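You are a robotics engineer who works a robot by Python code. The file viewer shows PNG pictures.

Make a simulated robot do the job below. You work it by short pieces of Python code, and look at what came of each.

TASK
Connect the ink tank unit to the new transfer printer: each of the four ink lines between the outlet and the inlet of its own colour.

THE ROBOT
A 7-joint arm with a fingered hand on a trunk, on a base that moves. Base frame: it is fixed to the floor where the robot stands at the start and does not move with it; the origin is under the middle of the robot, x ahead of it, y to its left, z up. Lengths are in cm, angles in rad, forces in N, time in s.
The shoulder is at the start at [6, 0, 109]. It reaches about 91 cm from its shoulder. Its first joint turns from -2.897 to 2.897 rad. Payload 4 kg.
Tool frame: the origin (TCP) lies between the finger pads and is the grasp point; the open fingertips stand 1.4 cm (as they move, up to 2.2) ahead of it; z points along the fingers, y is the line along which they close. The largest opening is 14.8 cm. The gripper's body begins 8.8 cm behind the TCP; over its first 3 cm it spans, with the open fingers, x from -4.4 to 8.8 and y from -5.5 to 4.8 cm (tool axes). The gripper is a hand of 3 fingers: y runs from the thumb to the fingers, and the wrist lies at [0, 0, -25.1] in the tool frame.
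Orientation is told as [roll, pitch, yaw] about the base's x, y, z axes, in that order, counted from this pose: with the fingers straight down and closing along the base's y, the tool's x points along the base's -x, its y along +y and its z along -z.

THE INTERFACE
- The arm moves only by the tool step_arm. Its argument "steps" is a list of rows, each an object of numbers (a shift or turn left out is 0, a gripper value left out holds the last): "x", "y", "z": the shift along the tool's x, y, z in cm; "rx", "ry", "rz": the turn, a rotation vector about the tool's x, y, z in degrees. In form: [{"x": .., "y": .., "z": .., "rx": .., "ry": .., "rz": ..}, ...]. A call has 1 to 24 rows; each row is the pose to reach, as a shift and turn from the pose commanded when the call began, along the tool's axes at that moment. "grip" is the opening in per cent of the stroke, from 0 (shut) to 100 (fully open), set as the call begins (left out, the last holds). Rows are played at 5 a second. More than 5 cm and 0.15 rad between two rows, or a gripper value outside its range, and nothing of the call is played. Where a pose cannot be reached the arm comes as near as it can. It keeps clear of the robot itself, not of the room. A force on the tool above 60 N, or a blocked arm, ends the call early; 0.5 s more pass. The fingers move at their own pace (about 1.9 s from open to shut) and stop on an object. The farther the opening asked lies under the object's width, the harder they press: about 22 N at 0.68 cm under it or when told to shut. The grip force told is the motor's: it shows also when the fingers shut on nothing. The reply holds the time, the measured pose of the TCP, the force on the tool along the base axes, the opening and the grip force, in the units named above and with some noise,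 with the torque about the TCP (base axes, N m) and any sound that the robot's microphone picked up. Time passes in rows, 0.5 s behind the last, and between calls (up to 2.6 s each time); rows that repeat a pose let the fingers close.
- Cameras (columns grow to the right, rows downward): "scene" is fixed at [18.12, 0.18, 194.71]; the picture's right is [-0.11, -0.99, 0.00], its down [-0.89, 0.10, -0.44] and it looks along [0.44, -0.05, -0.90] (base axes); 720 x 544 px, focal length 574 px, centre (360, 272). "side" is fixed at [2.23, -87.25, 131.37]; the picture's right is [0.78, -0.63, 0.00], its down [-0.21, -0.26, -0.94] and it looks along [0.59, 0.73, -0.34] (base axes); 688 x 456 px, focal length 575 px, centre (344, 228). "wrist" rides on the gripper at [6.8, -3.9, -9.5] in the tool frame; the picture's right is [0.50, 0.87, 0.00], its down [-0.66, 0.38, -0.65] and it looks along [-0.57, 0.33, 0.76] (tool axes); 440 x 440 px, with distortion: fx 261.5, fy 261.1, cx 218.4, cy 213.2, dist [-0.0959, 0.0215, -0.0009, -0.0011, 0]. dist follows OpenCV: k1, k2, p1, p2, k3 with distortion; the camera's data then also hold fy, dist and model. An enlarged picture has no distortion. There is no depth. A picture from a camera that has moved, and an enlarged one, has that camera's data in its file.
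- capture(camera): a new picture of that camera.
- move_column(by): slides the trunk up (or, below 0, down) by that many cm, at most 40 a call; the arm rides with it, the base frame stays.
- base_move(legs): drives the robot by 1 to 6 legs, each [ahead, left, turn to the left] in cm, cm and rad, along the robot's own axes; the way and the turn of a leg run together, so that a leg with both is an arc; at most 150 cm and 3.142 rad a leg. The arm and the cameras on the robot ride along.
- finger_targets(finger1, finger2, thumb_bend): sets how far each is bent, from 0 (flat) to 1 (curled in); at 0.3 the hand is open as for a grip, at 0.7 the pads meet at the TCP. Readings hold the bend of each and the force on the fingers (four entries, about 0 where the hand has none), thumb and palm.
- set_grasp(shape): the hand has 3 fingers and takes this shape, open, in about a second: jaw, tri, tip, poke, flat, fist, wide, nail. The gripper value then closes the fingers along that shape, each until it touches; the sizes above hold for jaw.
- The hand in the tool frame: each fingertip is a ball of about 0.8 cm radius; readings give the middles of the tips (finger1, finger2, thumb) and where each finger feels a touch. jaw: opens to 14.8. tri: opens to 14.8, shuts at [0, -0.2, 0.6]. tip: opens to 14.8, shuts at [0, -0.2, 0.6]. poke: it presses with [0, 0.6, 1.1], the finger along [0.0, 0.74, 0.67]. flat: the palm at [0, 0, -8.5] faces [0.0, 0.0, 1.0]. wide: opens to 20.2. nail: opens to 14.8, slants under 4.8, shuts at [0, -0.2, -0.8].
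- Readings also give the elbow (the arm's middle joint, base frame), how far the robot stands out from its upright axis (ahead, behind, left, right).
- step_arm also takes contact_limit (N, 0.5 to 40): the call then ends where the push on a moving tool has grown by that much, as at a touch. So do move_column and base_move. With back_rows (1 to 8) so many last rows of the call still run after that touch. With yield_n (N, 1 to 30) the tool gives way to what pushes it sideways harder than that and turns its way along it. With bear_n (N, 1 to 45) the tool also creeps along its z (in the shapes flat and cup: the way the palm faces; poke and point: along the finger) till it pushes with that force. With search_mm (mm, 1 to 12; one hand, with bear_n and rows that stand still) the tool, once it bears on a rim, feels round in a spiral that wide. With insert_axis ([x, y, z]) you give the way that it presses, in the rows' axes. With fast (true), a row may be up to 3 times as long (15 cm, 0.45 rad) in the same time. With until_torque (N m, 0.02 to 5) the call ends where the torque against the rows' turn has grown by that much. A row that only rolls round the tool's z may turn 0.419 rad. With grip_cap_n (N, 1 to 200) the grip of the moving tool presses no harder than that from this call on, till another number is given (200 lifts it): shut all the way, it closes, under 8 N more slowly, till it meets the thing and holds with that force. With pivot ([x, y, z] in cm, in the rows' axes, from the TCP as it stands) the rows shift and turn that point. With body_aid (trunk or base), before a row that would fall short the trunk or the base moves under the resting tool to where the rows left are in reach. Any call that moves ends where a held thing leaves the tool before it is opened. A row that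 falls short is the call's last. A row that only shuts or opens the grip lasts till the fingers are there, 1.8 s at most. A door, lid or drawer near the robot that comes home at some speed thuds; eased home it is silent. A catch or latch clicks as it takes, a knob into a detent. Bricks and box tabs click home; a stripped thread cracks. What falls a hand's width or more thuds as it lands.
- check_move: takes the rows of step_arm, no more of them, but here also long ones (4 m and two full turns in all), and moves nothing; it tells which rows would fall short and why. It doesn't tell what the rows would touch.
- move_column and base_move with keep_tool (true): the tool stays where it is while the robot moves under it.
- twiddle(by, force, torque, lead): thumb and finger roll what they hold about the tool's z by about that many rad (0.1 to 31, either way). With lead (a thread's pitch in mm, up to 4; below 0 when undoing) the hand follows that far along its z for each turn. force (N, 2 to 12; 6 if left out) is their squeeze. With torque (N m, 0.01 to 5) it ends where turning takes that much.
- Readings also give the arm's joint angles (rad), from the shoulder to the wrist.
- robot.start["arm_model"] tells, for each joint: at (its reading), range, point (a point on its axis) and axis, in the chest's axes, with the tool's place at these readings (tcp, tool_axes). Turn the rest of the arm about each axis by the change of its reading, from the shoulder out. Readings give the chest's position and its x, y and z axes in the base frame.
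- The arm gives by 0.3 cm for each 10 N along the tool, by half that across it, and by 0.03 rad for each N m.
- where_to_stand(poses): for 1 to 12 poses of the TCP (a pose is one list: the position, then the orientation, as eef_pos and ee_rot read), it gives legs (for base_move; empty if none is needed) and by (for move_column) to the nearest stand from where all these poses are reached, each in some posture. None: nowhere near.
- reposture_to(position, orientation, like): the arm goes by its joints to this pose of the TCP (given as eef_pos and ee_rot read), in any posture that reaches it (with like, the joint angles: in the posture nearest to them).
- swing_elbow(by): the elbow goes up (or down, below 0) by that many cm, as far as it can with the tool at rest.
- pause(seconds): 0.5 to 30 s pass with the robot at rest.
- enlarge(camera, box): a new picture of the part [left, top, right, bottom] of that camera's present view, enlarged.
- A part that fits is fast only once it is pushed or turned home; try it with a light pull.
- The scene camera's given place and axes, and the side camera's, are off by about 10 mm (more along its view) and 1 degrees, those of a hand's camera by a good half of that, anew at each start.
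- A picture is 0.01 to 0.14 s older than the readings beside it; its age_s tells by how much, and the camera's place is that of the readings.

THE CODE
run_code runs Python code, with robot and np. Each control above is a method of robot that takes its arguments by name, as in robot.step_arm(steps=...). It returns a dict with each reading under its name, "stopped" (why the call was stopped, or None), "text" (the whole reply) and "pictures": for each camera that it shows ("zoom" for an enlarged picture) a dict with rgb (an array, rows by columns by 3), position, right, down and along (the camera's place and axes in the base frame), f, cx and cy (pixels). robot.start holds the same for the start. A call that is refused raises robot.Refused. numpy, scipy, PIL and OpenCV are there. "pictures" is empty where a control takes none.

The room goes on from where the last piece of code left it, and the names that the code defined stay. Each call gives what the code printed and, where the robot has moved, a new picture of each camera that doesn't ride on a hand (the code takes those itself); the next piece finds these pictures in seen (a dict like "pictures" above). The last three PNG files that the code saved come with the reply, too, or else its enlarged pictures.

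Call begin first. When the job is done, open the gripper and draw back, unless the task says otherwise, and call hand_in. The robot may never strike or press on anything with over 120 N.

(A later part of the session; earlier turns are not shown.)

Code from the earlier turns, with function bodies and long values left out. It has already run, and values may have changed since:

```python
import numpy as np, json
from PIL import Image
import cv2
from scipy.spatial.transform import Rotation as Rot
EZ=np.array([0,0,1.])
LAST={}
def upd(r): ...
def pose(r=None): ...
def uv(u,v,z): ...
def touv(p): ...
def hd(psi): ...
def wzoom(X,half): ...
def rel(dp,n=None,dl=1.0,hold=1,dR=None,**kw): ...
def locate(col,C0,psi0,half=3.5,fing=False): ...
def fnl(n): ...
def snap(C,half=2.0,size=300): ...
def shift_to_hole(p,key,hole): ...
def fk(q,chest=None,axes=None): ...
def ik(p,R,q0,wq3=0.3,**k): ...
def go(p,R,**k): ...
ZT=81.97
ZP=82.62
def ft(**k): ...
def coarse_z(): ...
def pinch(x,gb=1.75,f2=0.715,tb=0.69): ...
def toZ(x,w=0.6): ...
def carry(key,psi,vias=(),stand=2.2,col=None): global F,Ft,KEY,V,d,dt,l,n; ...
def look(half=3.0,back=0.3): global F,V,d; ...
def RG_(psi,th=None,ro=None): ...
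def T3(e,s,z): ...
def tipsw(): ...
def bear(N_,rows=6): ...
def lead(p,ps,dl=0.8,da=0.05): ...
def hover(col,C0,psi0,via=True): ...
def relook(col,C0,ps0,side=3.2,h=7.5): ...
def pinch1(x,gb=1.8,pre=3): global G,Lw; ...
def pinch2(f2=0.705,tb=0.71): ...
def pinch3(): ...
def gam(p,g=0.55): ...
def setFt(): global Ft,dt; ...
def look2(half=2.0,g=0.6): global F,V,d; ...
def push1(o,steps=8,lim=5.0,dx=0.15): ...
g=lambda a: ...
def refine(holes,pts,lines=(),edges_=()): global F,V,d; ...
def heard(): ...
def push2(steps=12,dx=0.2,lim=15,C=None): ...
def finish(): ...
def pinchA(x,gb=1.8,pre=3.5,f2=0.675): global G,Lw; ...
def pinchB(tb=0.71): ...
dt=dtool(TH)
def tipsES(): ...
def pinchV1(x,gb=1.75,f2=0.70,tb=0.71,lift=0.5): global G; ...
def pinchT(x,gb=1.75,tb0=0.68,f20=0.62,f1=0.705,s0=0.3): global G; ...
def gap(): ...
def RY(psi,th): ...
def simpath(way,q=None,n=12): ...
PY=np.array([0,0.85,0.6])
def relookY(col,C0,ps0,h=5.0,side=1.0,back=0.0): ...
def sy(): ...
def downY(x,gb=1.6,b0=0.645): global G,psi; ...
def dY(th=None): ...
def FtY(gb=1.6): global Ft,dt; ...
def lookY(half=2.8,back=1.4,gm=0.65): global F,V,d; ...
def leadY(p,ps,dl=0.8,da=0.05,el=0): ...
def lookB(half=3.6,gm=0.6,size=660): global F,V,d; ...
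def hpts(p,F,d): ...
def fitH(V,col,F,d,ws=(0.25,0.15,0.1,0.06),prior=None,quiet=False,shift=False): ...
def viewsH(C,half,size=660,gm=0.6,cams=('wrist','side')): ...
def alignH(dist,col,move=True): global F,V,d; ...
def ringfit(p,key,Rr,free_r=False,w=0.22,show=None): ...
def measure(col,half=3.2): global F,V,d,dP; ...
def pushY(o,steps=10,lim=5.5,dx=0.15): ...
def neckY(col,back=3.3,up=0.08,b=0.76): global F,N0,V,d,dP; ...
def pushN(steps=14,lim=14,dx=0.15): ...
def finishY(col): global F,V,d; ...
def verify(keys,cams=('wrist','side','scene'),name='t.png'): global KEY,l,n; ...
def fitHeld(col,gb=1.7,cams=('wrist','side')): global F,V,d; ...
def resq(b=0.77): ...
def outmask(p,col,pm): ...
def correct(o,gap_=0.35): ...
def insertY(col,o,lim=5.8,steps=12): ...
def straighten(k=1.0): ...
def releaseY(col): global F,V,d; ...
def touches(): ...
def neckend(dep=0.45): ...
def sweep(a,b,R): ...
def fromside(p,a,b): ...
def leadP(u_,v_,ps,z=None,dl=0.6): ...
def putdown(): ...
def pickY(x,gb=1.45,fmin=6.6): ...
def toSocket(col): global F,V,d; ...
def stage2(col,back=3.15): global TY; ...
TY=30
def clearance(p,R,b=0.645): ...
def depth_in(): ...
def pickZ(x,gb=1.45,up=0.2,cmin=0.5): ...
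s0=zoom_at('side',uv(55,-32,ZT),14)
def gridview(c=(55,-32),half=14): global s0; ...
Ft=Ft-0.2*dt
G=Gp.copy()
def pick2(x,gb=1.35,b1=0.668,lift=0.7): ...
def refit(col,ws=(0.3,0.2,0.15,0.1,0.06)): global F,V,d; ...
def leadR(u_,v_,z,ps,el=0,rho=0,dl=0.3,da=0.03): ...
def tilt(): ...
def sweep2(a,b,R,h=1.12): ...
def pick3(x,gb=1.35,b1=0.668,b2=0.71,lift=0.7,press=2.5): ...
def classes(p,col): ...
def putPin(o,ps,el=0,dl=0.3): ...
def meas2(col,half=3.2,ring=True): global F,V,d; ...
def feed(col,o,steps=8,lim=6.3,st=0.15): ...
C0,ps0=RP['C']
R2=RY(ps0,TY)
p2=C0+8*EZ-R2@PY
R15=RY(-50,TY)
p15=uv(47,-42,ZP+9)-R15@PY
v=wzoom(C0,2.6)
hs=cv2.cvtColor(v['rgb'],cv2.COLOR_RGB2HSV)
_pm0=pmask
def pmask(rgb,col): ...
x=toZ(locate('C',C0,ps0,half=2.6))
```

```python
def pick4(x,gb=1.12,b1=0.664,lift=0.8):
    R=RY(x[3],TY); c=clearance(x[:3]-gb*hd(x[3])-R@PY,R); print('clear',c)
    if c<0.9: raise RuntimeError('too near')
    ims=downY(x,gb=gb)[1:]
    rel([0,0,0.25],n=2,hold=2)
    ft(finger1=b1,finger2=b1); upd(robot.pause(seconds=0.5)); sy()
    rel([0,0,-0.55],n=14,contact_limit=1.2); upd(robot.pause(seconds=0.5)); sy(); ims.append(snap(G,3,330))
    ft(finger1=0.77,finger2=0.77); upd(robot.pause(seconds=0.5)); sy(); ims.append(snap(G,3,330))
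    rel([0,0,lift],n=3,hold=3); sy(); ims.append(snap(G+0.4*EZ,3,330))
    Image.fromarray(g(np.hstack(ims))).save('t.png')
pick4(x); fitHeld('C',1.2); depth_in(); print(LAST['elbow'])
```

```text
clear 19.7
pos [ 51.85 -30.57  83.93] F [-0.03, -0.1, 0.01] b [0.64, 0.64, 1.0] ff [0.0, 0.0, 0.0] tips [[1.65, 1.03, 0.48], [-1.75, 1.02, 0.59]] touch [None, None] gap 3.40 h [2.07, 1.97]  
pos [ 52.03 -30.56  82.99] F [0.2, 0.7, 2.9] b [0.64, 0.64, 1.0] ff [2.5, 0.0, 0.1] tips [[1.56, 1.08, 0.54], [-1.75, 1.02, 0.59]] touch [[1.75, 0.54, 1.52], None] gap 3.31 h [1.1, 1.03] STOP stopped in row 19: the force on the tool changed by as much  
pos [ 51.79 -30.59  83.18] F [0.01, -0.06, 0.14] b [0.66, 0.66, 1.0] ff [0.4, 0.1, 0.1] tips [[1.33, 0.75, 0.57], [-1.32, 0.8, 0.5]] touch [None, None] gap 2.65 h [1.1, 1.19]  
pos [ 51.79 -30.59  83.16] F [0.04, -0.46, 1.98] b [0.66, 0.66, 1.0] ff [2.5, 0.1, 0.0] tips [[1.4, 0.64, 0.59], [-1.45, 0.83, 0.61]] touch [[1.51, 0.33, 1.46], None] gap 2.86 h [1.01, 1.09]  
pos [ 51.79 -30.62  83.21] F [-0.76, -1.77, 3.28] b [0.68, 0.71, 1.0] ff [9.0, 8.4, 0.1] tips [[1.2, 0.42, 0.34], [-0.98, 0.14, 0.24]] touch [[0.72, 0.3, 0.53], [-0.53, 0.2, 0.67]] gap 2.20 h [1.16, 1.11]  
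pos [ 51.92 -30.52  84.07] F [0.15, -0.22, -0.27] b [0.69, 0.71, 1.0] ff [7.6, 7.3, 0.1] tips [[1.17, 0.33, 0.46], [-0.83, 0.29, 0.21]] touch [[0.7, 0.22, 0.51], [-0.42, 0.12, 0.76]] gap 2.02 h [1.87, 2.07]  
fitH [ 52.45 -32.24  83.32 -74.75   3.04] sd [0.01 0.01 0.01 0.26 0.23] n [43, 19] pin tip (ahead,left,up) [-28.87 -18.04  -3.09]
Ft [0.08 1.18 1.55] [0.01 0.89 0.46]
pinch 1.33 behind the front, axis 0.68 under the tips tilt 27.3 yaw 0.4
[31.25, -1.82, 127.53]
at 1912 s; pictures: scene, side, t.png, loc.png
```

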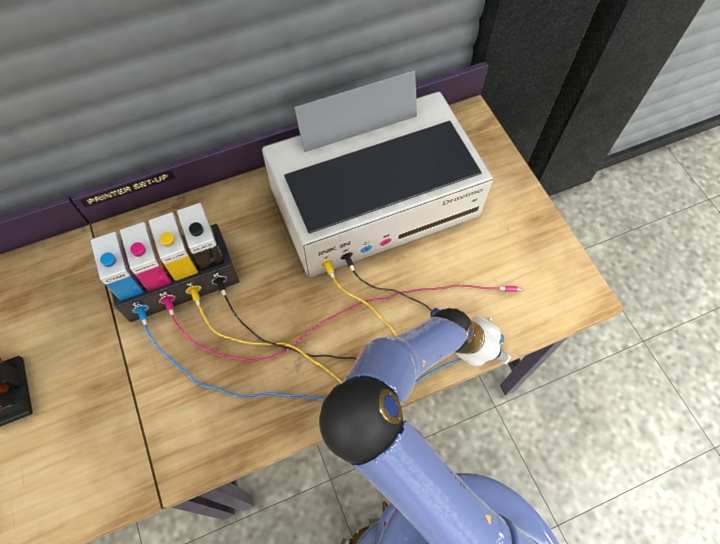

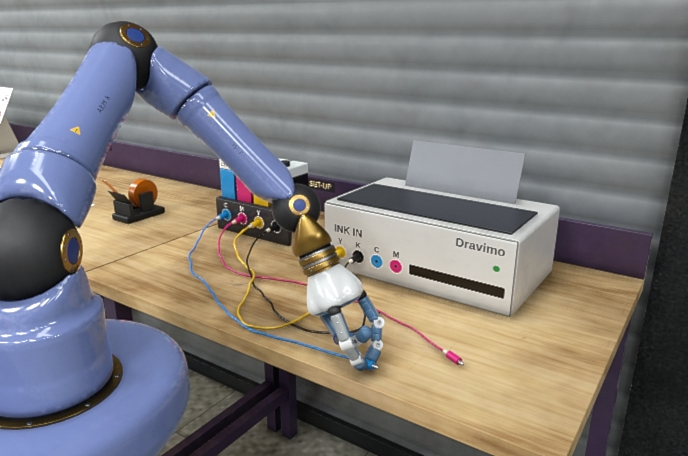

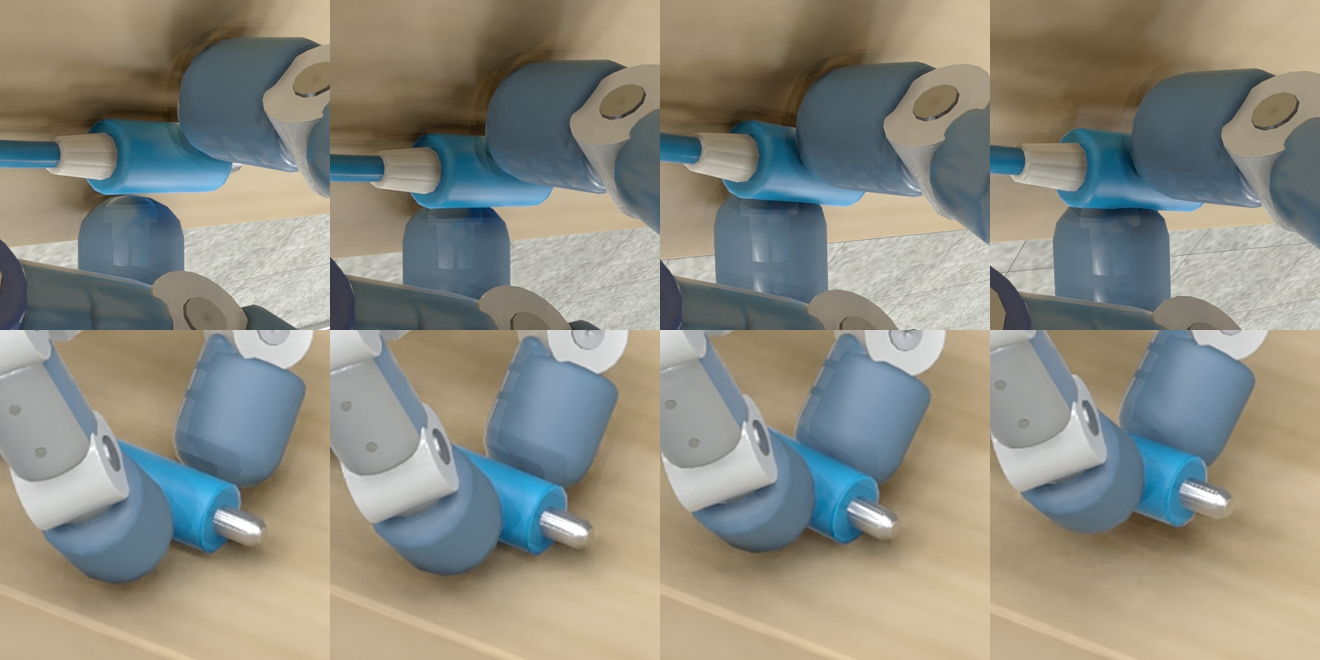

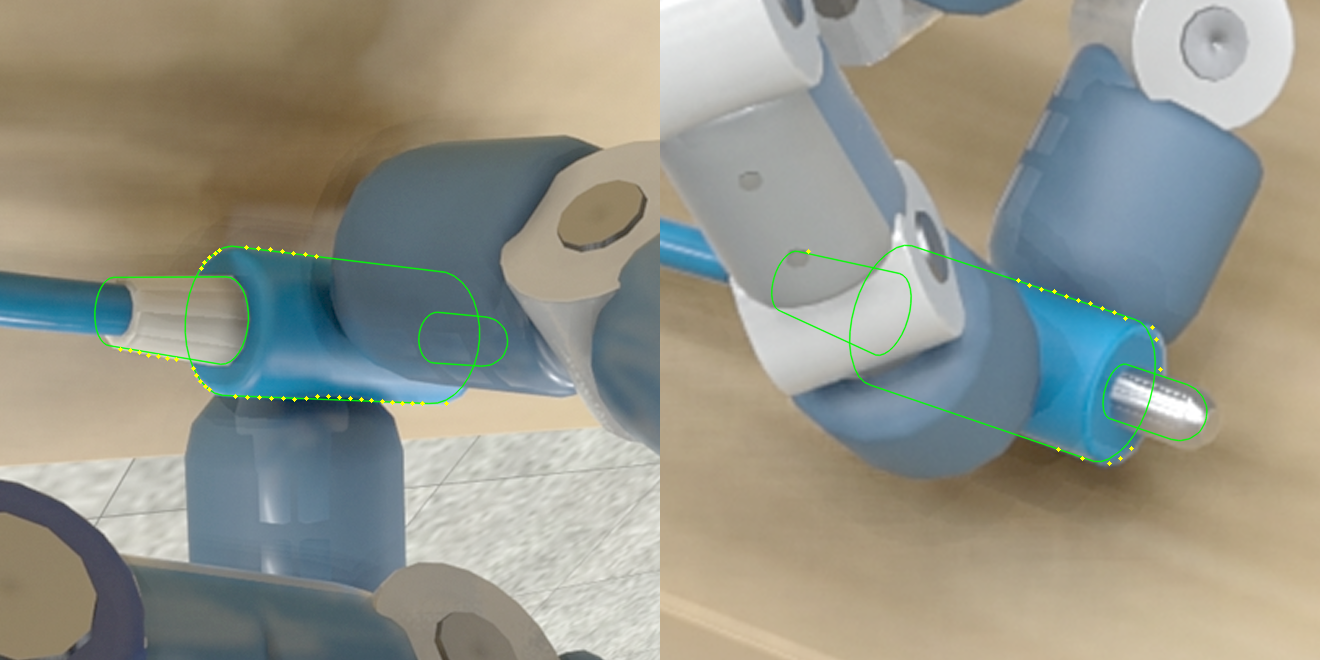

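```python
leadR(44.5,-47.5,ZP+0.8,-55,dl=0.5,da=0.05)
leadR(49.5,-48,ZP+1.0,-28,dl=0.5,da=0.05)
leadR(54.5,-47,ZP+1.2,-10,dl=0.5,da=0.05)
refit('C'); print(LAST['joint angles'],LAST['elbow'])
```

```text
pos [ 54.7  -32.23  84.09] F [-0.3, -0.1, 0.3] b [0.69, 0.71, 1.0] ff [7.6, 7.4, 0.0] tips [[1.27, 0.22, 0.37], [-0.83, 0.29, 0.21]] touch [[0.67, 0.19, 0.5], [-0.37, 0.37, 0.86]] gap 2.11 h [1.9, 2.06]  
pos [ 59.11 -31.97  84.53] F [1.0, 0.5, 0.5] b [0.69, 0.71, 1.0] ff [7.3, 7.1, 0.0] tips [[1.27, 0.22, 0.37], [-0.87, 0.13, 0.2]] touch [[0.7, 0.17, 0.68], [-0.35, 0.25, 0.88]] gap 2.15 h [2.33, 2.44]  
STOPPED stopped in row 8: the held thing left the tool; the commanded pose is now the measured one
Traceback (most recent call last):
  File "code244", line 3, in <module>
    leadR(54.5,-47,ZP+1.2,-10,dl=0.5,da=0.05)
    ~~~~~^^^^^^^^^^^^^^^^^^^^^^^^^^^^^^^^^^^^
  File "code216", line 6, in leadR
    go(p,R,dl=dl,da=da); sy()
    ~~^^^^^^^^^^^^^^^^^
  File "code52", line 7, in go
    if r['stopped']: raise RuntimeError(r['stopped'])
                     ^^^^^^^^^^^^^^^^^^^^^^^^^^^^^^^^
RuntimeError: stopped in row 8: the held thing left the tool; the commanded pose is now the measured one
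at 1918 s; pictures: scene, side
```

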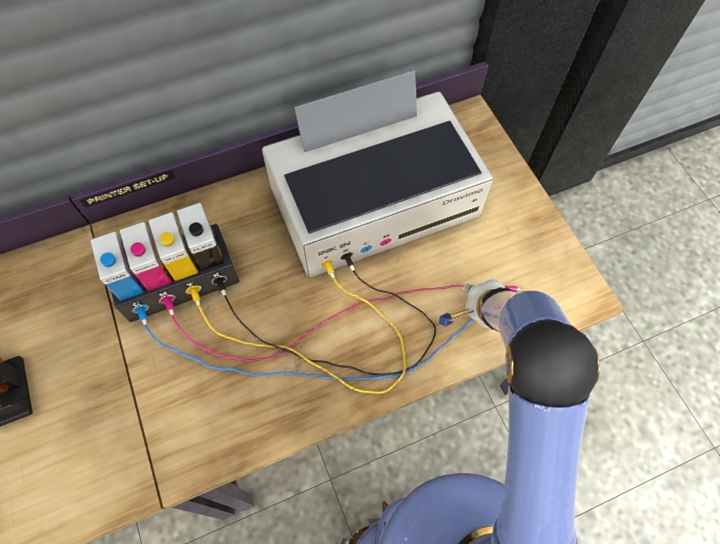

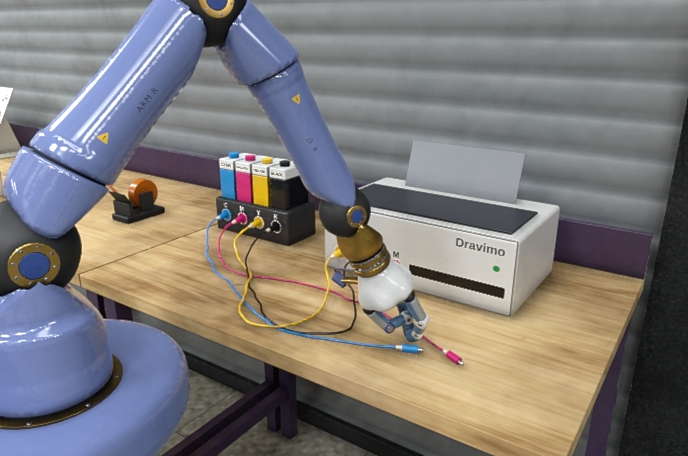

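```python
rel([0,0,5],n=5); ft(finger1=0.645,finger2=0.645)
R=RY(10,TY); go(uv(58,-52,ZP+12)-R@PY,R,dl=1.5,da=0.08,contact_limit=5)
gridview((52,-28),half=19)
```

```text
at 1926 s; pictures: scene, side, t.png
```

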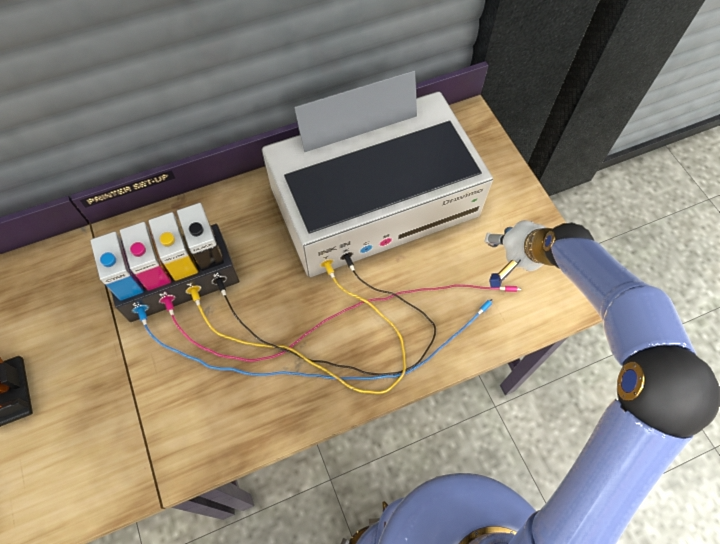

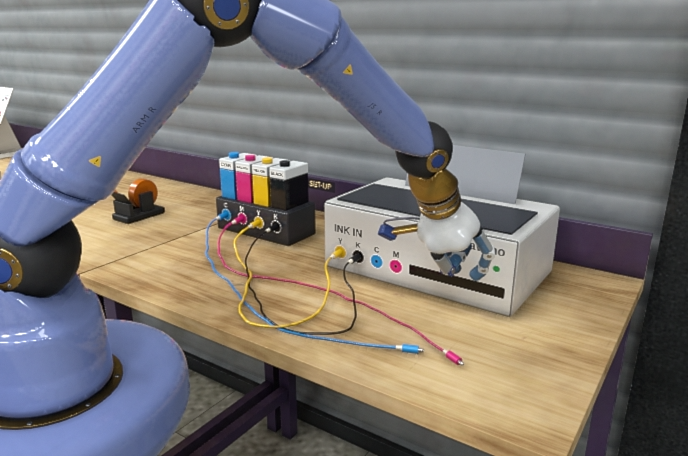

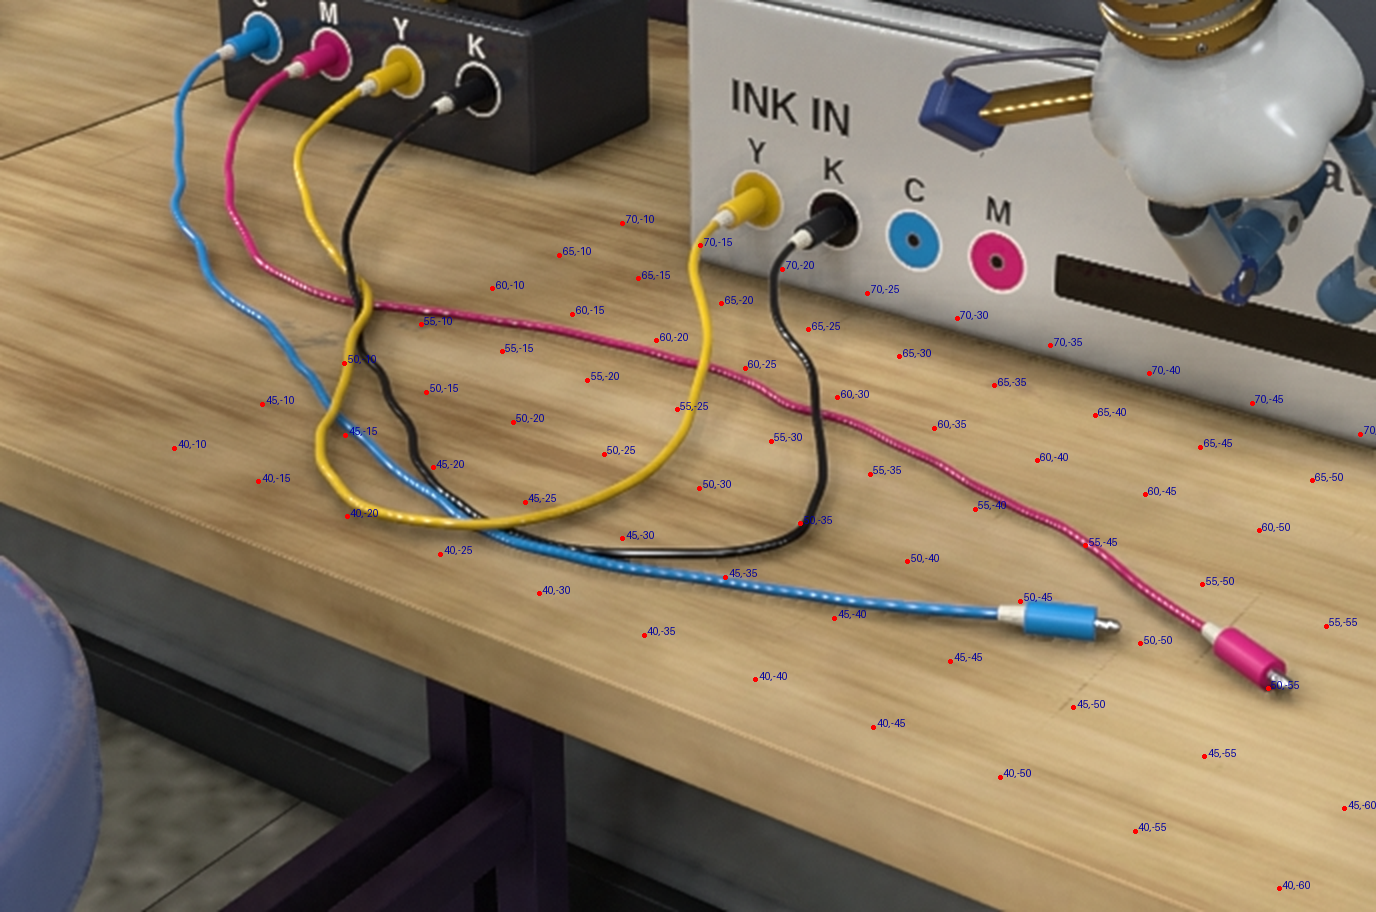

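```python
C0,ps0=fromside(s0,(1098/2,622/2),(1024/2,617/2))
C0=C0+np.array([0.5,0.2,0])
R=RY(ps0,TY); go(C0+9*EZ-R@PY,R,dl=1.5,da=0.08,contact_limit=5)
x=relookY('C',C0,ps0,h=5.0,side=1.3,back=0.3)
```

```text
[ 49.11 -47.19  82.62] -46.1
plug C [ 62.04 -32.49  82.51 -51.37   0.  ] iou 0.75 sd [0.   0.02 0.03 0.16 0.  ]
front at [ 50.86 -48.03  82.62]
at 1933 s; pictures: scene, side, w.png, loc.png
```

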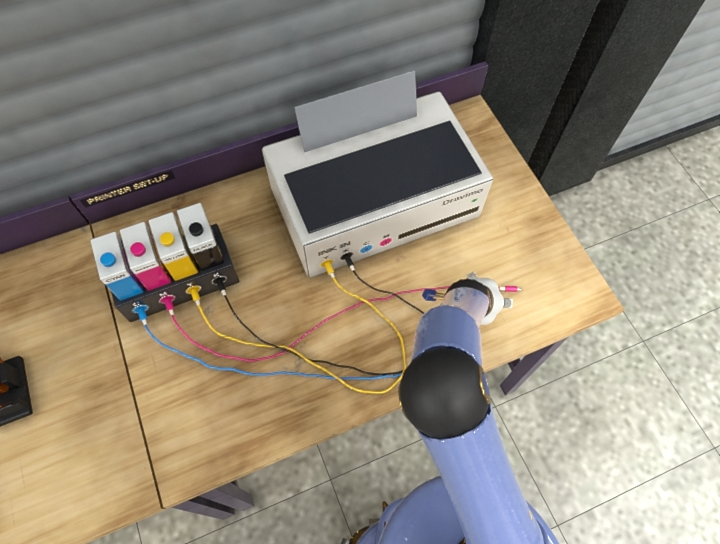

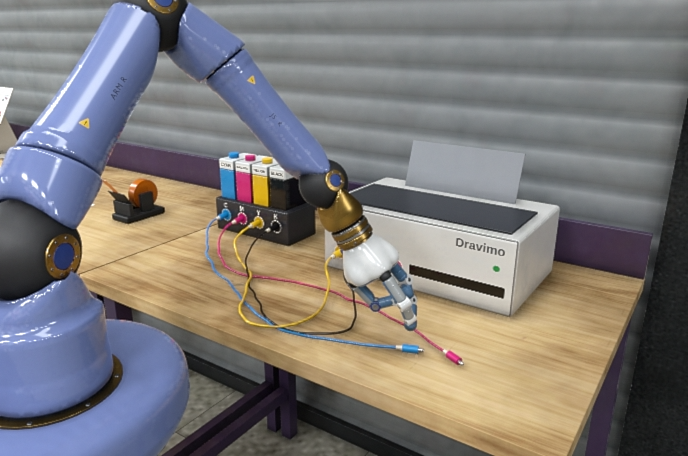

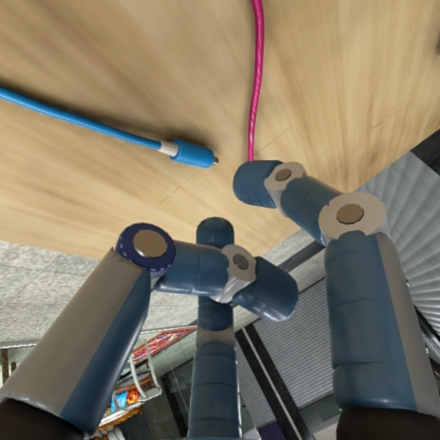

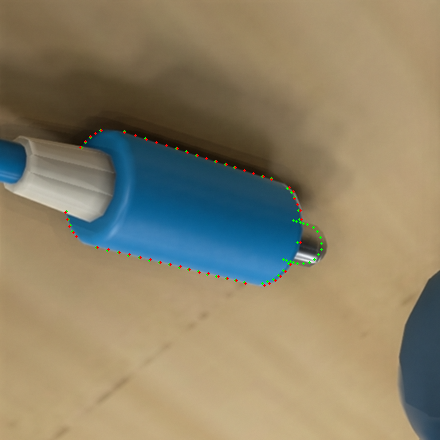

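```python
def quality(k=4):
    T=[];Fs=[]
    for i in range(k):
        upd(robot.pause(seconds=0.5)); tc=LAST[TK][:2]
        if tc[0] is None or tc[1] is None: print('no touch'); return 9,0
        T.append(tc); Fs.append(LAST['finger forces'][:2])
    T=np.mean(T,0); tp=np.array(LAST['fingertips'][:2]); dn=np.array([0,-np.sin(np.radians(28)),np.cos(np.radians(28))])
    o=(T-tp)@dn; print('touch below tips',o,'sep %.2f'%np.linalg.norm(T[0]-T[1]),'forces',np.mean(Fs,0),'tips',tp.round(2).tolist()); return o.max(),np.mean(Fs)
TK=[k for k in LAST if 'touch' in k][0]; print(TK)
pick4(x,gb=1.05); quality(); fitHeld('C',1.2); depth_in()
```

```text
Traceback (most recent call last):
  File "code247", line 9, in <module>
    TK=[k for k in LAST if 'touch' in k][0]; print(TK)
       ~~~~~~~~~~~~~~~~~~~~~~~~~~~~~~~~~^^^
IndexError: list index out of range
at 1933 s; pictures: none, as the robot has not moved
```

```python
TK='touch'
pick4(x,gb=1.05); quality(); fitHeld('C',1.2); depth_in()
```

```text
clear 14.4
pos [ 60.83 -30.68  83.76] F [0.16, -0.13, 0.51] b [0.64, 0.64, 0.99] ff [0.1, 0.0, 0.0] tips [[1.54, 0.84, 0.64], [-1.72, 0.97, 0.63]] touch [None, None] gap 3.26 h [1.66, 1.73]  
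pos [ 60.77 -30.75  83.04] F [-0.2, 0.7, 0.9] b [0.64, 0.64, 1.0] ff [1.4, 0.3, 0.1] tips [[1.6, 1.01, 0.7], [-1.73, 0.93, 0.56]] touch [[1.8, 0.5, 1.49], None] gap 3.33 h [0.98, 1.05] STOP stopped in row 16: the force on the tool changed by as much  
pos [ 60.76 -30.65  83.3 ] F [-0.4, -0.16, -0.3] b [0.66, 0.66, 1.0] ff [0.1, 0.2, 0.1] tips [[1.25, 0.84, 0.6], [-1.41, 0.75, 0.64]] touch [None, None] gap 2.66 h [1.24, 1.15]  
pos [ 60.65 -30.72  83.2 ] F [-0.25, -0.42, 1.05] b [0.66, 0.66, 1.0] ff [0.7, 0.0, 0.1] tips [[1.48, 0.85, 0.58], [-1.3, 0.72, 0.56]] touch [[1.25, 0.4, 1.39], None] gap 2.78 h [1.16, 1.1]  
pos [ 60.63 -30.73  83.24] F [0.01, -0.15, 1.75] b [0.68, 0.71, 1.0] ff [8.9, 8.2, 0.1] tips [[1.29, 0.4, 0.42], [-0.9, 0.12, 0.2]] touch [[0.93, 0.11, 0.51], [-0.43, 0.21, 0.72]] gap 2.22 h [1.11, 1.15]  
pos [ 60.76 -30.82  83.97] F [-0.06, -0.02, -0.29] b [0.67, 0.71, 1.0] ff [7.0, 7.6, 0.0] tips [[1.41, 0.39, 0.53], [-0.77, 0.27, 0.19]] touch [[0.91, 0.12, 0.66], [-0.34, 0.28, 0.76]] gap 2.21 h [1.74, 1.97]  
touch below tips [0.19 0.46] sep 1.18 forces [7.05 7.57] tips [[1.36, 0.3, 0.56], [-0.77, 0.27, 0.19]]
fitH [ 61.87 -31.84  83.27 -54.     0.59] sd [0.01 0.01 0.01 0.23 0.19] n [44, 38] pin tip (ahead,left,up) [-19.4  -20.27  -3.19]
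Ft [0.23 0.94 1.35] [-0.05  0.87  0.49]
pinch 1.06 behind the front, axis 0.52 under the tips tilt 29.5 yaw -2.6
at 1951 s; pictures: scene, side, t.png, loc.png
```

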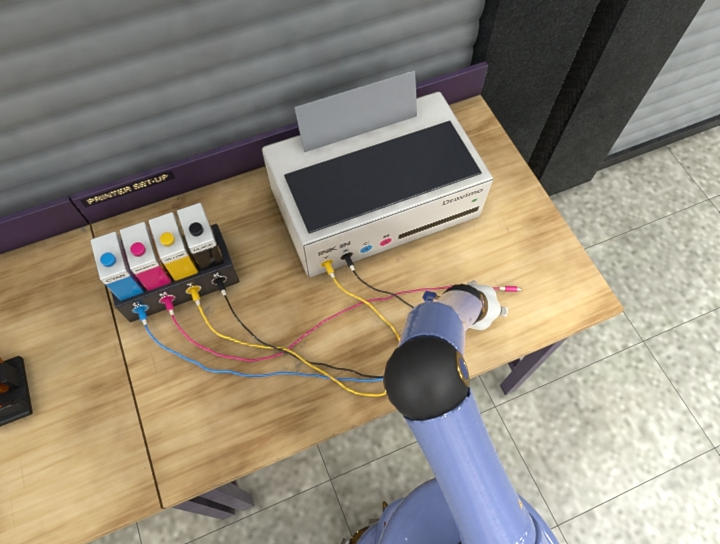

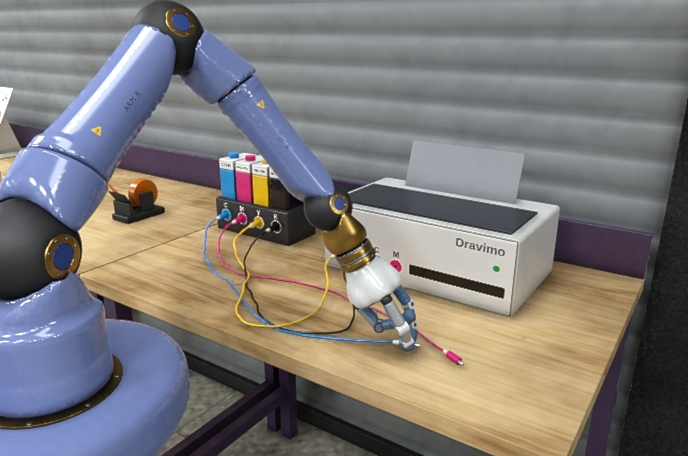

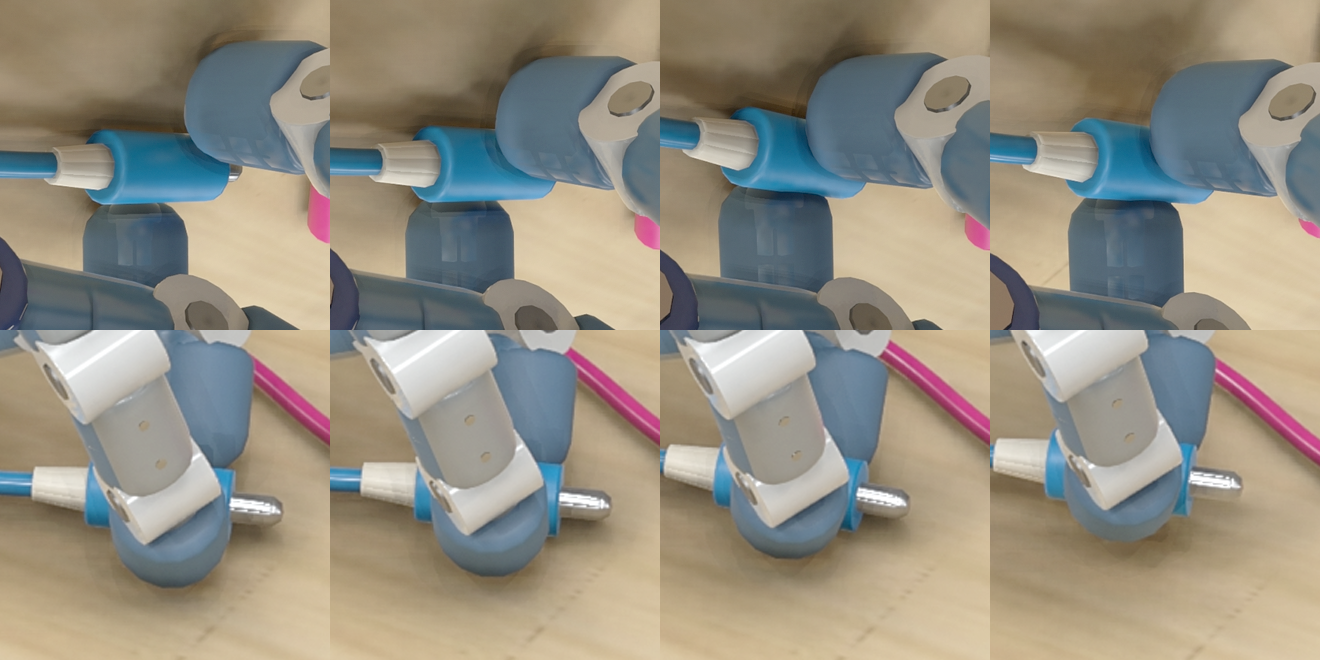

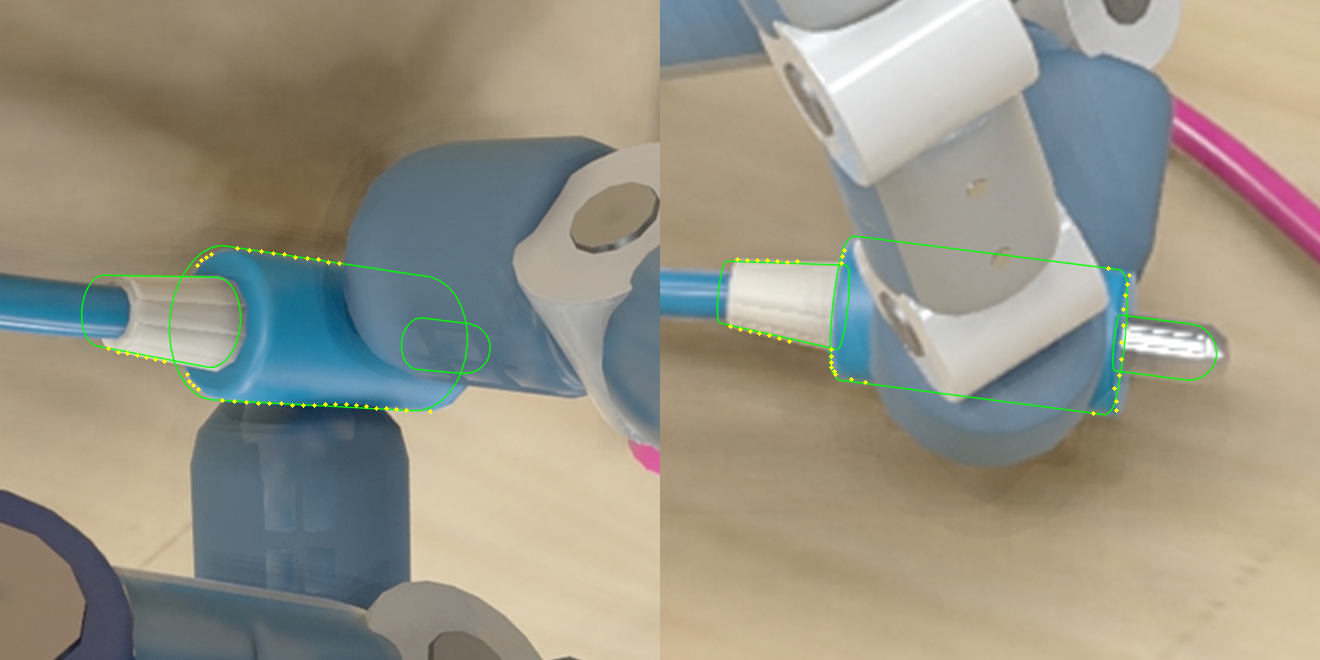

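```python
def tow(way,col,lim=0.72):
    for u_,v_,dz,ps in way:
        leadR(u_,v_,ZP+dz,ps,dl=0.4,da=0.035); q,f=quality(2)
        if q>lim or f<5.8: print('hold going'); return False
    return True
ok=tow([(53.5,-45.5,1.0,-45),(56.5,-42.5,1.3,-35),(59.5,-38.5,1.8,-22)],'C'); refit('C'); gridview((52,-28),half=19)
```

```text
STOPPED stopped in row 4: the held thing left the tool; the commanded pose is now the measured one
Traceback (most recent call last):
  File "code250", line 6, in <module>
    ok=tow([(53.5,-45.5,1.0,-45),(56.5,-42.5,1.3,-35),(59.5,-38.5,1.8,-22)],'C'); refit('C'); gridview((52,-28),half=19)
  File "code250", line 3, in tow
    leadR(u_,v_,ZP+dz,ps,dl=0.4,da=0.035); q,f=quality(2)
    ~~~~~^^^^^^^^^^^^^^^^^^^^^^^^^^^^^^^^
  File "code216", line 6, in leadR
    go(p,R,dl=dl,da=da); sy()
    ~~^^^^^^^^^^^^^^^^^
  File "code52", line 7, in go
    if r['stopped']: raise RuntimeError(r['stopped'])
                     ^^^^^^^^^^^^^^^^^^^^^^^^^^^^^^^^
RuntimeError: stopped in row 4: the held thing left the tool; the commanded pose is now the measured one
at 1952 s; pictures: scene, side
```

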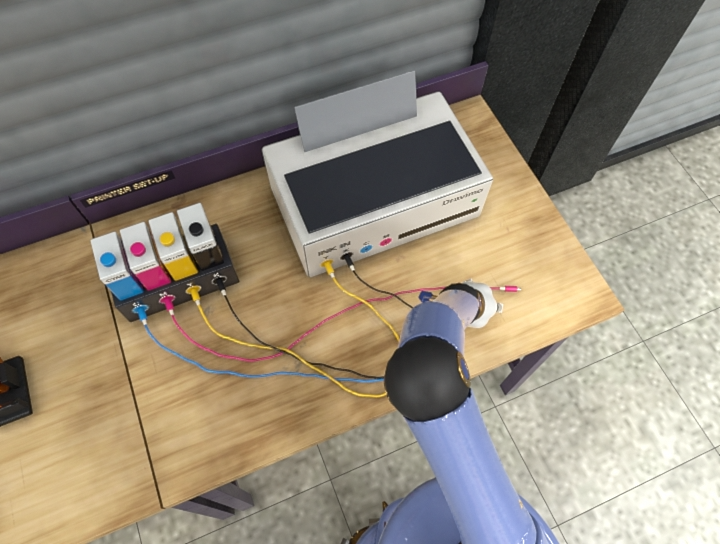

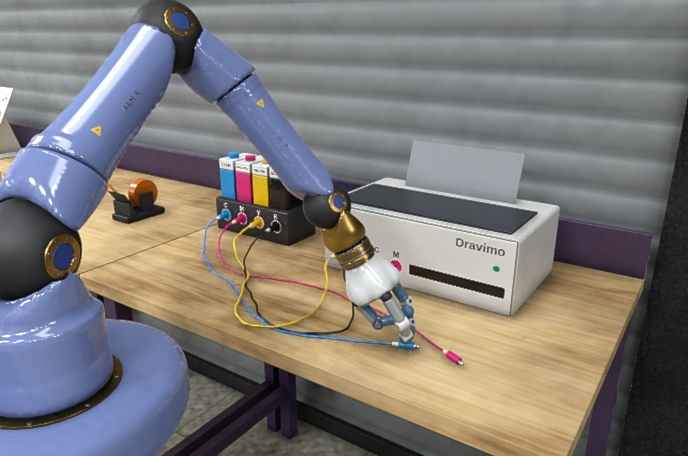

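```python
rel([0,0,3],n=4); ft(finger1=0.645,finger2=0.645)
C0=x[:3]-1.26*hd(x[3]); x=relookY('C',C0,x[3],h=5.0,side=1.3,back=0.3)
def tiph():
    P,R=pose(); return [(P+R@np.array(t))[2]-ZT for t in LAST['fingertips'][:2]]
def rollby(a):
    P,R=pose(); c=P+R@PY; ax=R@np.array([0,np.cos(np.radians(TY)),np.sin(np.radians(TY))]); R2=Rot.from_rotvec(ax*np.radians(a)).as_matrix()@R
    return c-R2@PY,R2
```

```text
pose error 0.32 0.19
plug C [ 62.47 -31.16  82.53 -51.38   0.  ] iou 0.79 sd [0.01 0.03 0.03 0.26 0.  ]
front at [ 51.65 -46.91  82.62]
at 1957 s; pictures: scene, side, w.png, loc.png
```

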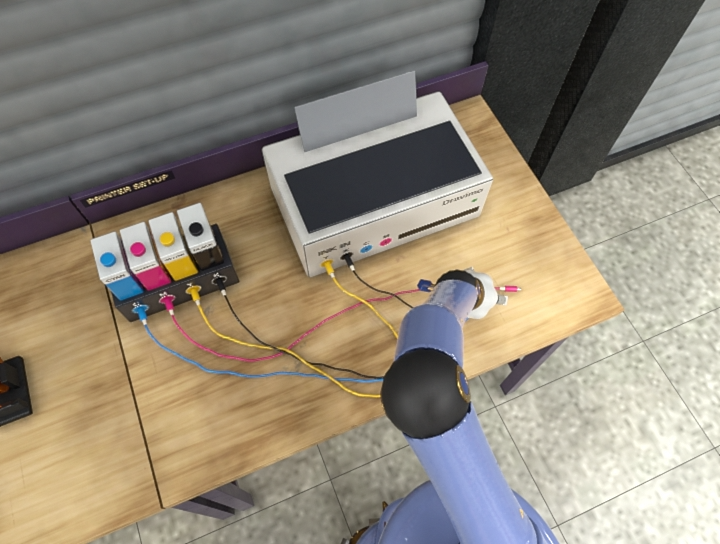

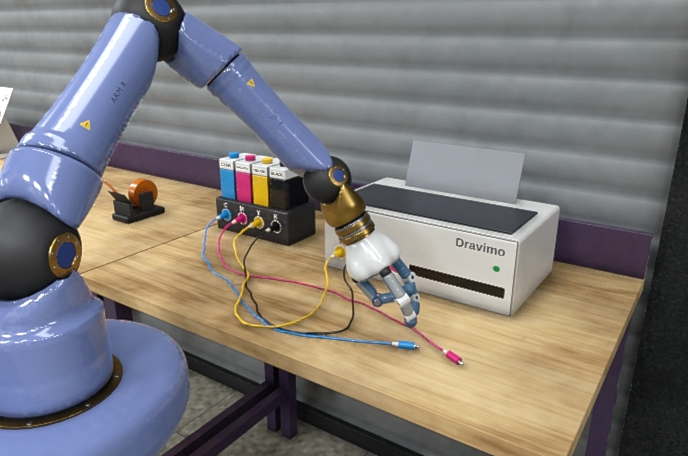

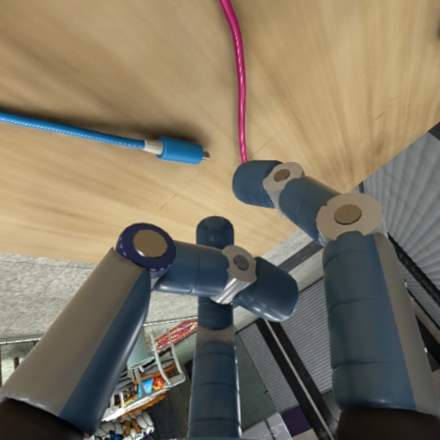

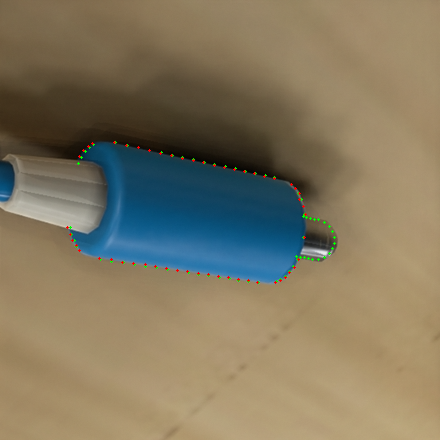

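```python
def settle(fmax=0.45):
    for i in range(8):
        upd(robot.pause(seconds=0.5)); fz=LAST['mean force'][2]
        if fz<fmax and max(LAST['finger forces'][:2])<0.6: break
        rel([0,0,0.04],n=1,hold=1)
    sy()
def symm():
    t=np.array(LAST['fingertips'][:2]); return np.array([t[0,0]+t[1,0],t[0,1]-t[1,1],t[0,2]-t[1,2]])
def pick5(x,gb=1.1,b1=0.664,roll=0.0,lift=0.8):
    R=RY(x[3],TY); c=clearance(x[:3]-gb*hd(x[3])-R@PY,R); print('clear',c)
    if c<0.9: raise RuntimeError('too near')
    ims=downY(x,gb=gb)[1:]
    p,R2=rollby(roll); go(p+0.3*EZ,R2,dl=0.15)
    ft(finger1=b1,finger2=b1); upd(robot.pause(seconds=0.5)); sy()
    rel([0,0,-0.6],n=15,contact_limit=1.5); upd(robot.pause(seconds=0.5)); sy(); settle(); ims.append(snap(G,3,330))
    ft(finger1=0.77,finger2=0.77); upd(robot.pause(seconds=0.5)); sy(); ims.append(snap(G,3,330))
    rel([0,0,lift],n=3,hold=3); sy(); ims.append(snap(G+0.4*EZ,3,330))
    Image.fromarray(g(np.hstack(ims))).save('t.png'); quality(3); print('asym',symm())
pick5(x,gb=1.12,roll=1.2); fitHeld('C',1.2); depth_in()
```

```text
clear 13.7
pos [ 61.16 -29.23  83.83] F [-0.05, 0.18, 0.11] b [0.64, 0.64, 0.99] ff [0.0, 0.1, 0.0] tips [[1.59, 0.85, 0.56], [-1.56, 0.85, 0.55]] touch [None, None] gap 3.15 h [1.8, 1.8]  
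pos [ 61.11 -29.34  83.08] F [0.0, -0.1, 0.2] b [0.64, 0.64, 1.0] ff [0.0, 0.7, 0.1] tips [[1.69, 1.06, 0.55], [-1.55, 0.97, 0.53]] touch [None, [-1.61, 0.6, 1.4]] gap 3.24 h [1.17, 1.13] STOP stopped in row 17: the force on the tool changed by as much  
pos [ 61.2  -29.32  83.35] F [-0.03, 0.03, 0.33] b [0.66, 0.66, 1.0] ff [0.1, 0.1, 0.0] tips [[1.41, 0.86, 0.63], [-1.37, 0.79, 0.55]] touch [None, None] gap 2.78 h [1.29, 1.27]  
pos [ 61.24 -29.29  83.23] F [0.03, 0.11, 0.84] b [0.66, 0.66, 1.0] ff [0.2, 1.7, 0.0] tips [[1.41, 0.86, 0.63], [-1.33, 0.81, 0.58]] touch [None, [-1.23, 0.27, 1.37]] gap 2.74 h [1.17, 1.14]  
pos [ 61.18 -29.3   83.25] F [0.04, 0.05, 0.07] b [0.66, 0.66, 1.0] ff [0.0, 0.0, 0.0] tips [[1.41, 0.86, 0.63], [-1.45, 0.76, 0.58]] touch [None, None] gap 2.86 h [1.19, 1.13]  
pos [ 61.15 -29.32  83.31] F [0.67, -0.97, 2.41] b [0.7, 0.7, 1.0] ff [8.3, 8.5, 0.1] tips [[1.08, 0.25, 0.31], [-1.02, 0.28, 0.39]] touch [[0.59, 0.21, 0.73], [-0.6, 0.04, 0.57]] gap 2.10 h [1.22, 1.12]  
pos [ 61.2  -29.43  83.98] F [-0.21, 0.44, 0.16] b [0.7, 0.7, 1.0] ff [7.8, 7.9, 0.1] tips [[1.0, 0.31, 0.28], [-0.98, 0.12, 0.25]] touch [[0.64, 0.39, 1.11], [-0.64, 0.43, 1.13]] gap 1.99 h [1.94, 1.83]  
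touch below tips [0.69 0.61] sep 1.16 forces [7.73 7.83] tips [[1.0, 0.31, 0.28], [-0.98, 0.12, 0.25]]
asym [0.02 0.19 0.03]
fitH [ 62.28 -30.67  83.29 -52.64   9.49] sd [0.01 0.01 0.01 0.25 0.21] n [39, 41] pin tip (ahead,left,up) [-18.66 -19.24  -3.02]
Ft [0.07 1.09 1.42] [-0.01  0.94  0.35]
pinch 1.22 behind the front, axis 0.78 under the tips tilt 20.3 yaw -0.7
at 1976 s; pictures: scene, side, t.png, loc.png
```

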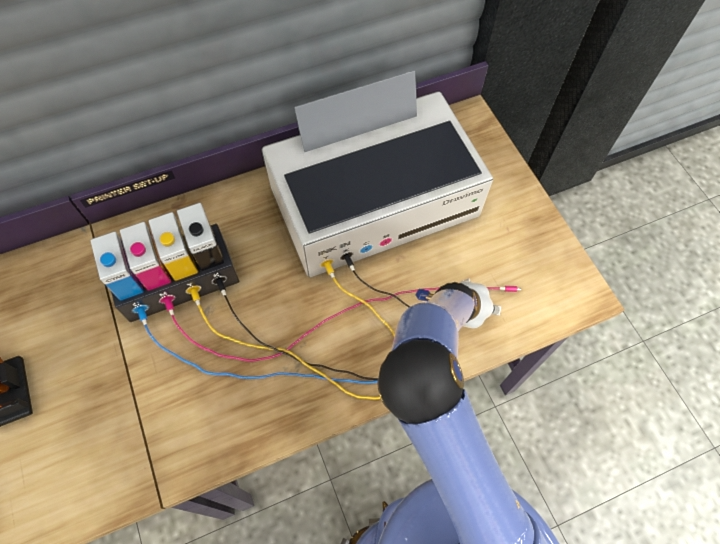

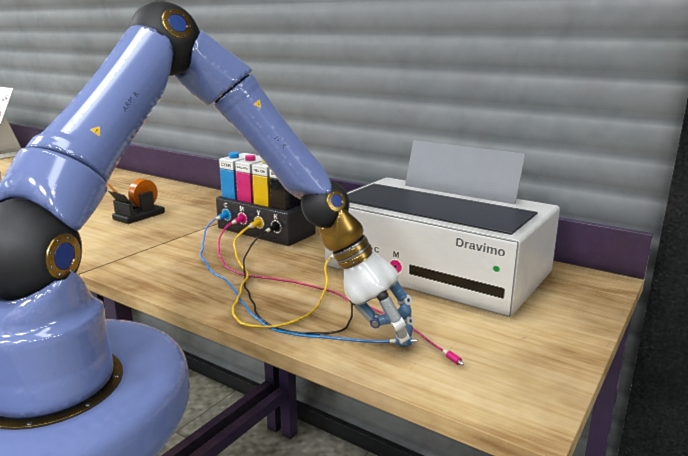

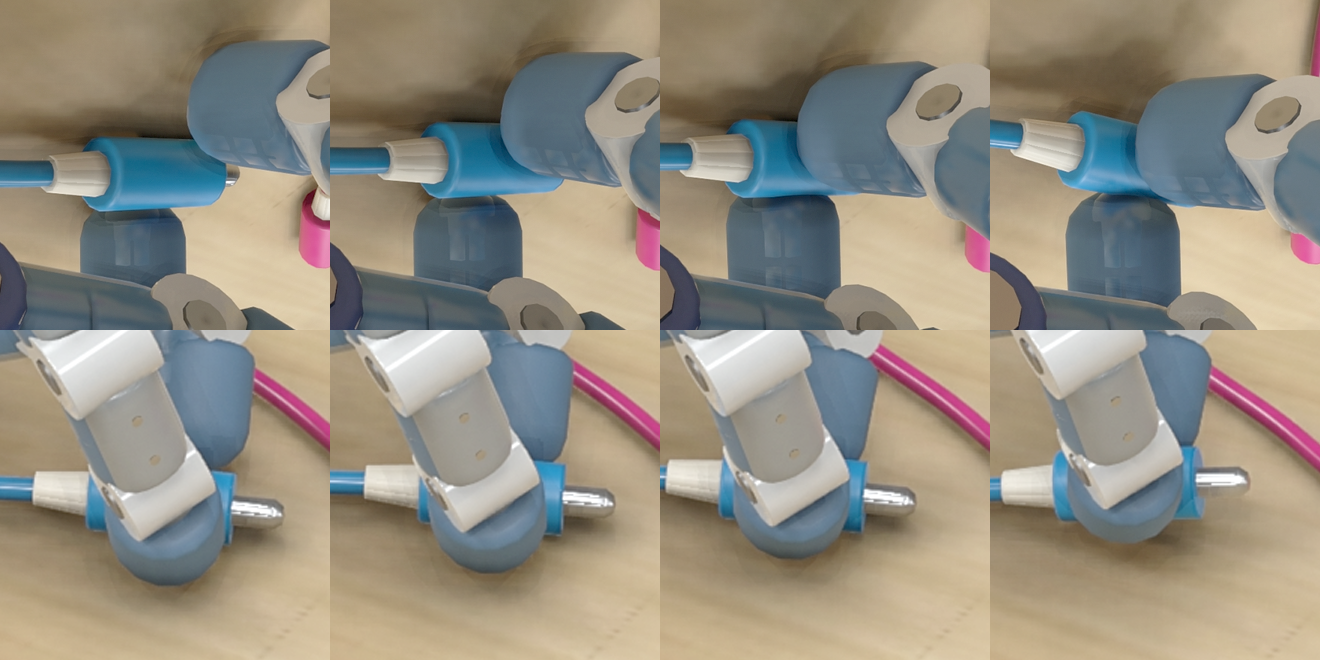

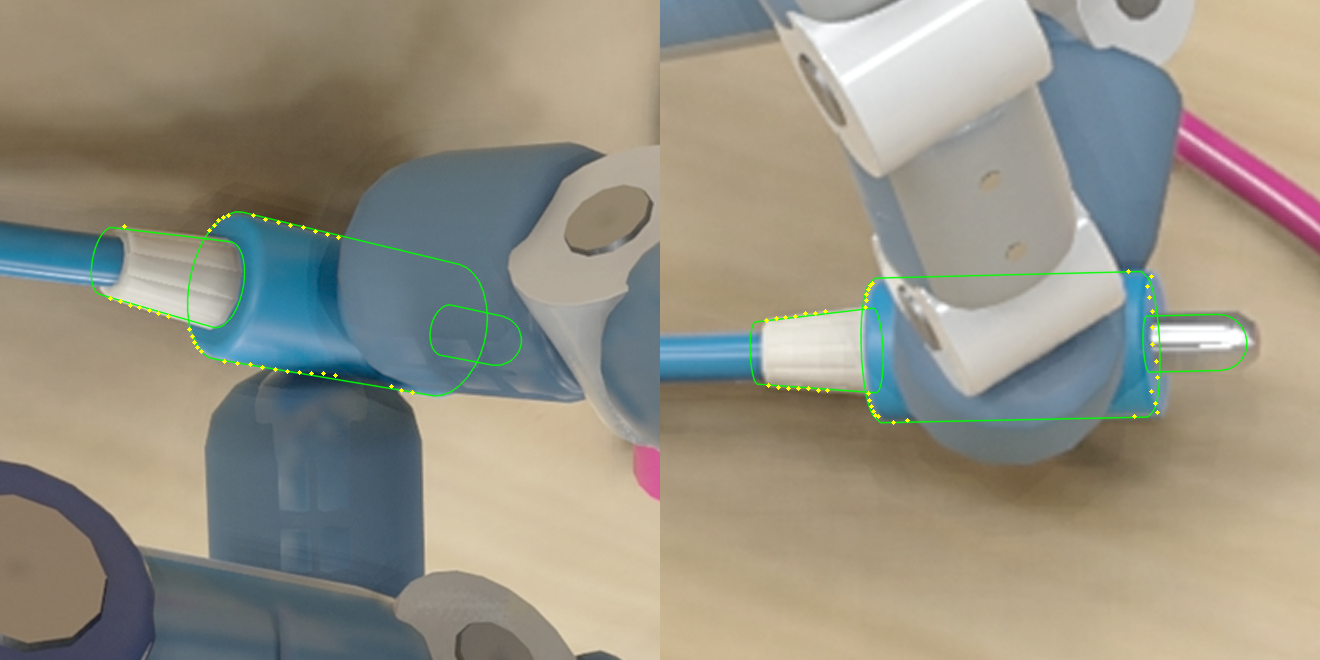

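```python
def leadS(u_,v_,z,ps,el=0,dl=0.4,da=0.035,ty=None):
    yaw=np.degrees(np.arctan2(dt[0],np.hypot(dt[1],dt[2]))); tl=np.degrees(np.arctan2(dt[2],dt[1]))
    R=RY(ps-yaw,tl+el if ty is None else ty); p=uv(u_,v_,z)-R@Ft; c=clearance(p,R,b=0.69)
    if c<0.8: raise RuntimeError('too near %s'%c)
    go(p,R,dl=dl,da=da); sy()
    if min(LAST['finger forces'][:2])<3: raise RuntimeError('grip weak')
leadS(54,-45,ZP+1.1,-43,el=4); leadS(56.5,-42.5,ZP+1.1,-30,el=4); leadS(58.5,-39.5,ZP+1.1,-15,el=4)
refit('C'); gridview((52,-34),half=12)
```

```text
pos [ 63.   -27.5   84.78] F [-1.1, 0.0, 0.2] b [0.7, 0.7, 1.0] ff [7.8, 7.8, 0.0] tips [[1.0, 0.31, 0.28], [-0.98, 0.12, 0.25]] touch [[0.49, 0.52, 1.11], [-0.64, 0.31, 1.08]] gap 1.99 h [2.69, 2.63]  
pos [ 64.56 -24.78  84.47] F [-0.4, -0.6, -0.1] b [0.7, 0.7, 1.0] ff [7.8, 7.9, 0.0] tips [[1.0, 0.31, 0.28], [-0.98, 0.12, 0.25]] touch [[0.59, 0.56, 1.13], [-0.67, 0.41, 1.09]] gap 1.99 h [2.36, 2.33]  
pos [ 65.31 -21.79  84.62] F [0.3, -0.4, 0.2] b [0.7, 0.7, 1.0] ff [7.6, 7.8, 0.0] tips [[1.0, 0.31, 0.28], [-0.98, 0.12, 0.25]] touch [[0.55, 0.52, 1.14], [-0.55, 0.38, 1.05]] gap 1.99 h [2.52, 2.47]  
fitH [ 66.88 -22.24  83.78 -15.62   8.78] sd [0.01 0.01 0.01 0.31 0.35] n [36, 29] pin tip (ahead,left,up) [-11.44 -12.1   -2.55]
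pinch 1.19 behind the front, axis 0.88 under the tips tilt 15.6 yaw -1.1
at 1982 s; pictures: scene, side, loc.png, t.png
```

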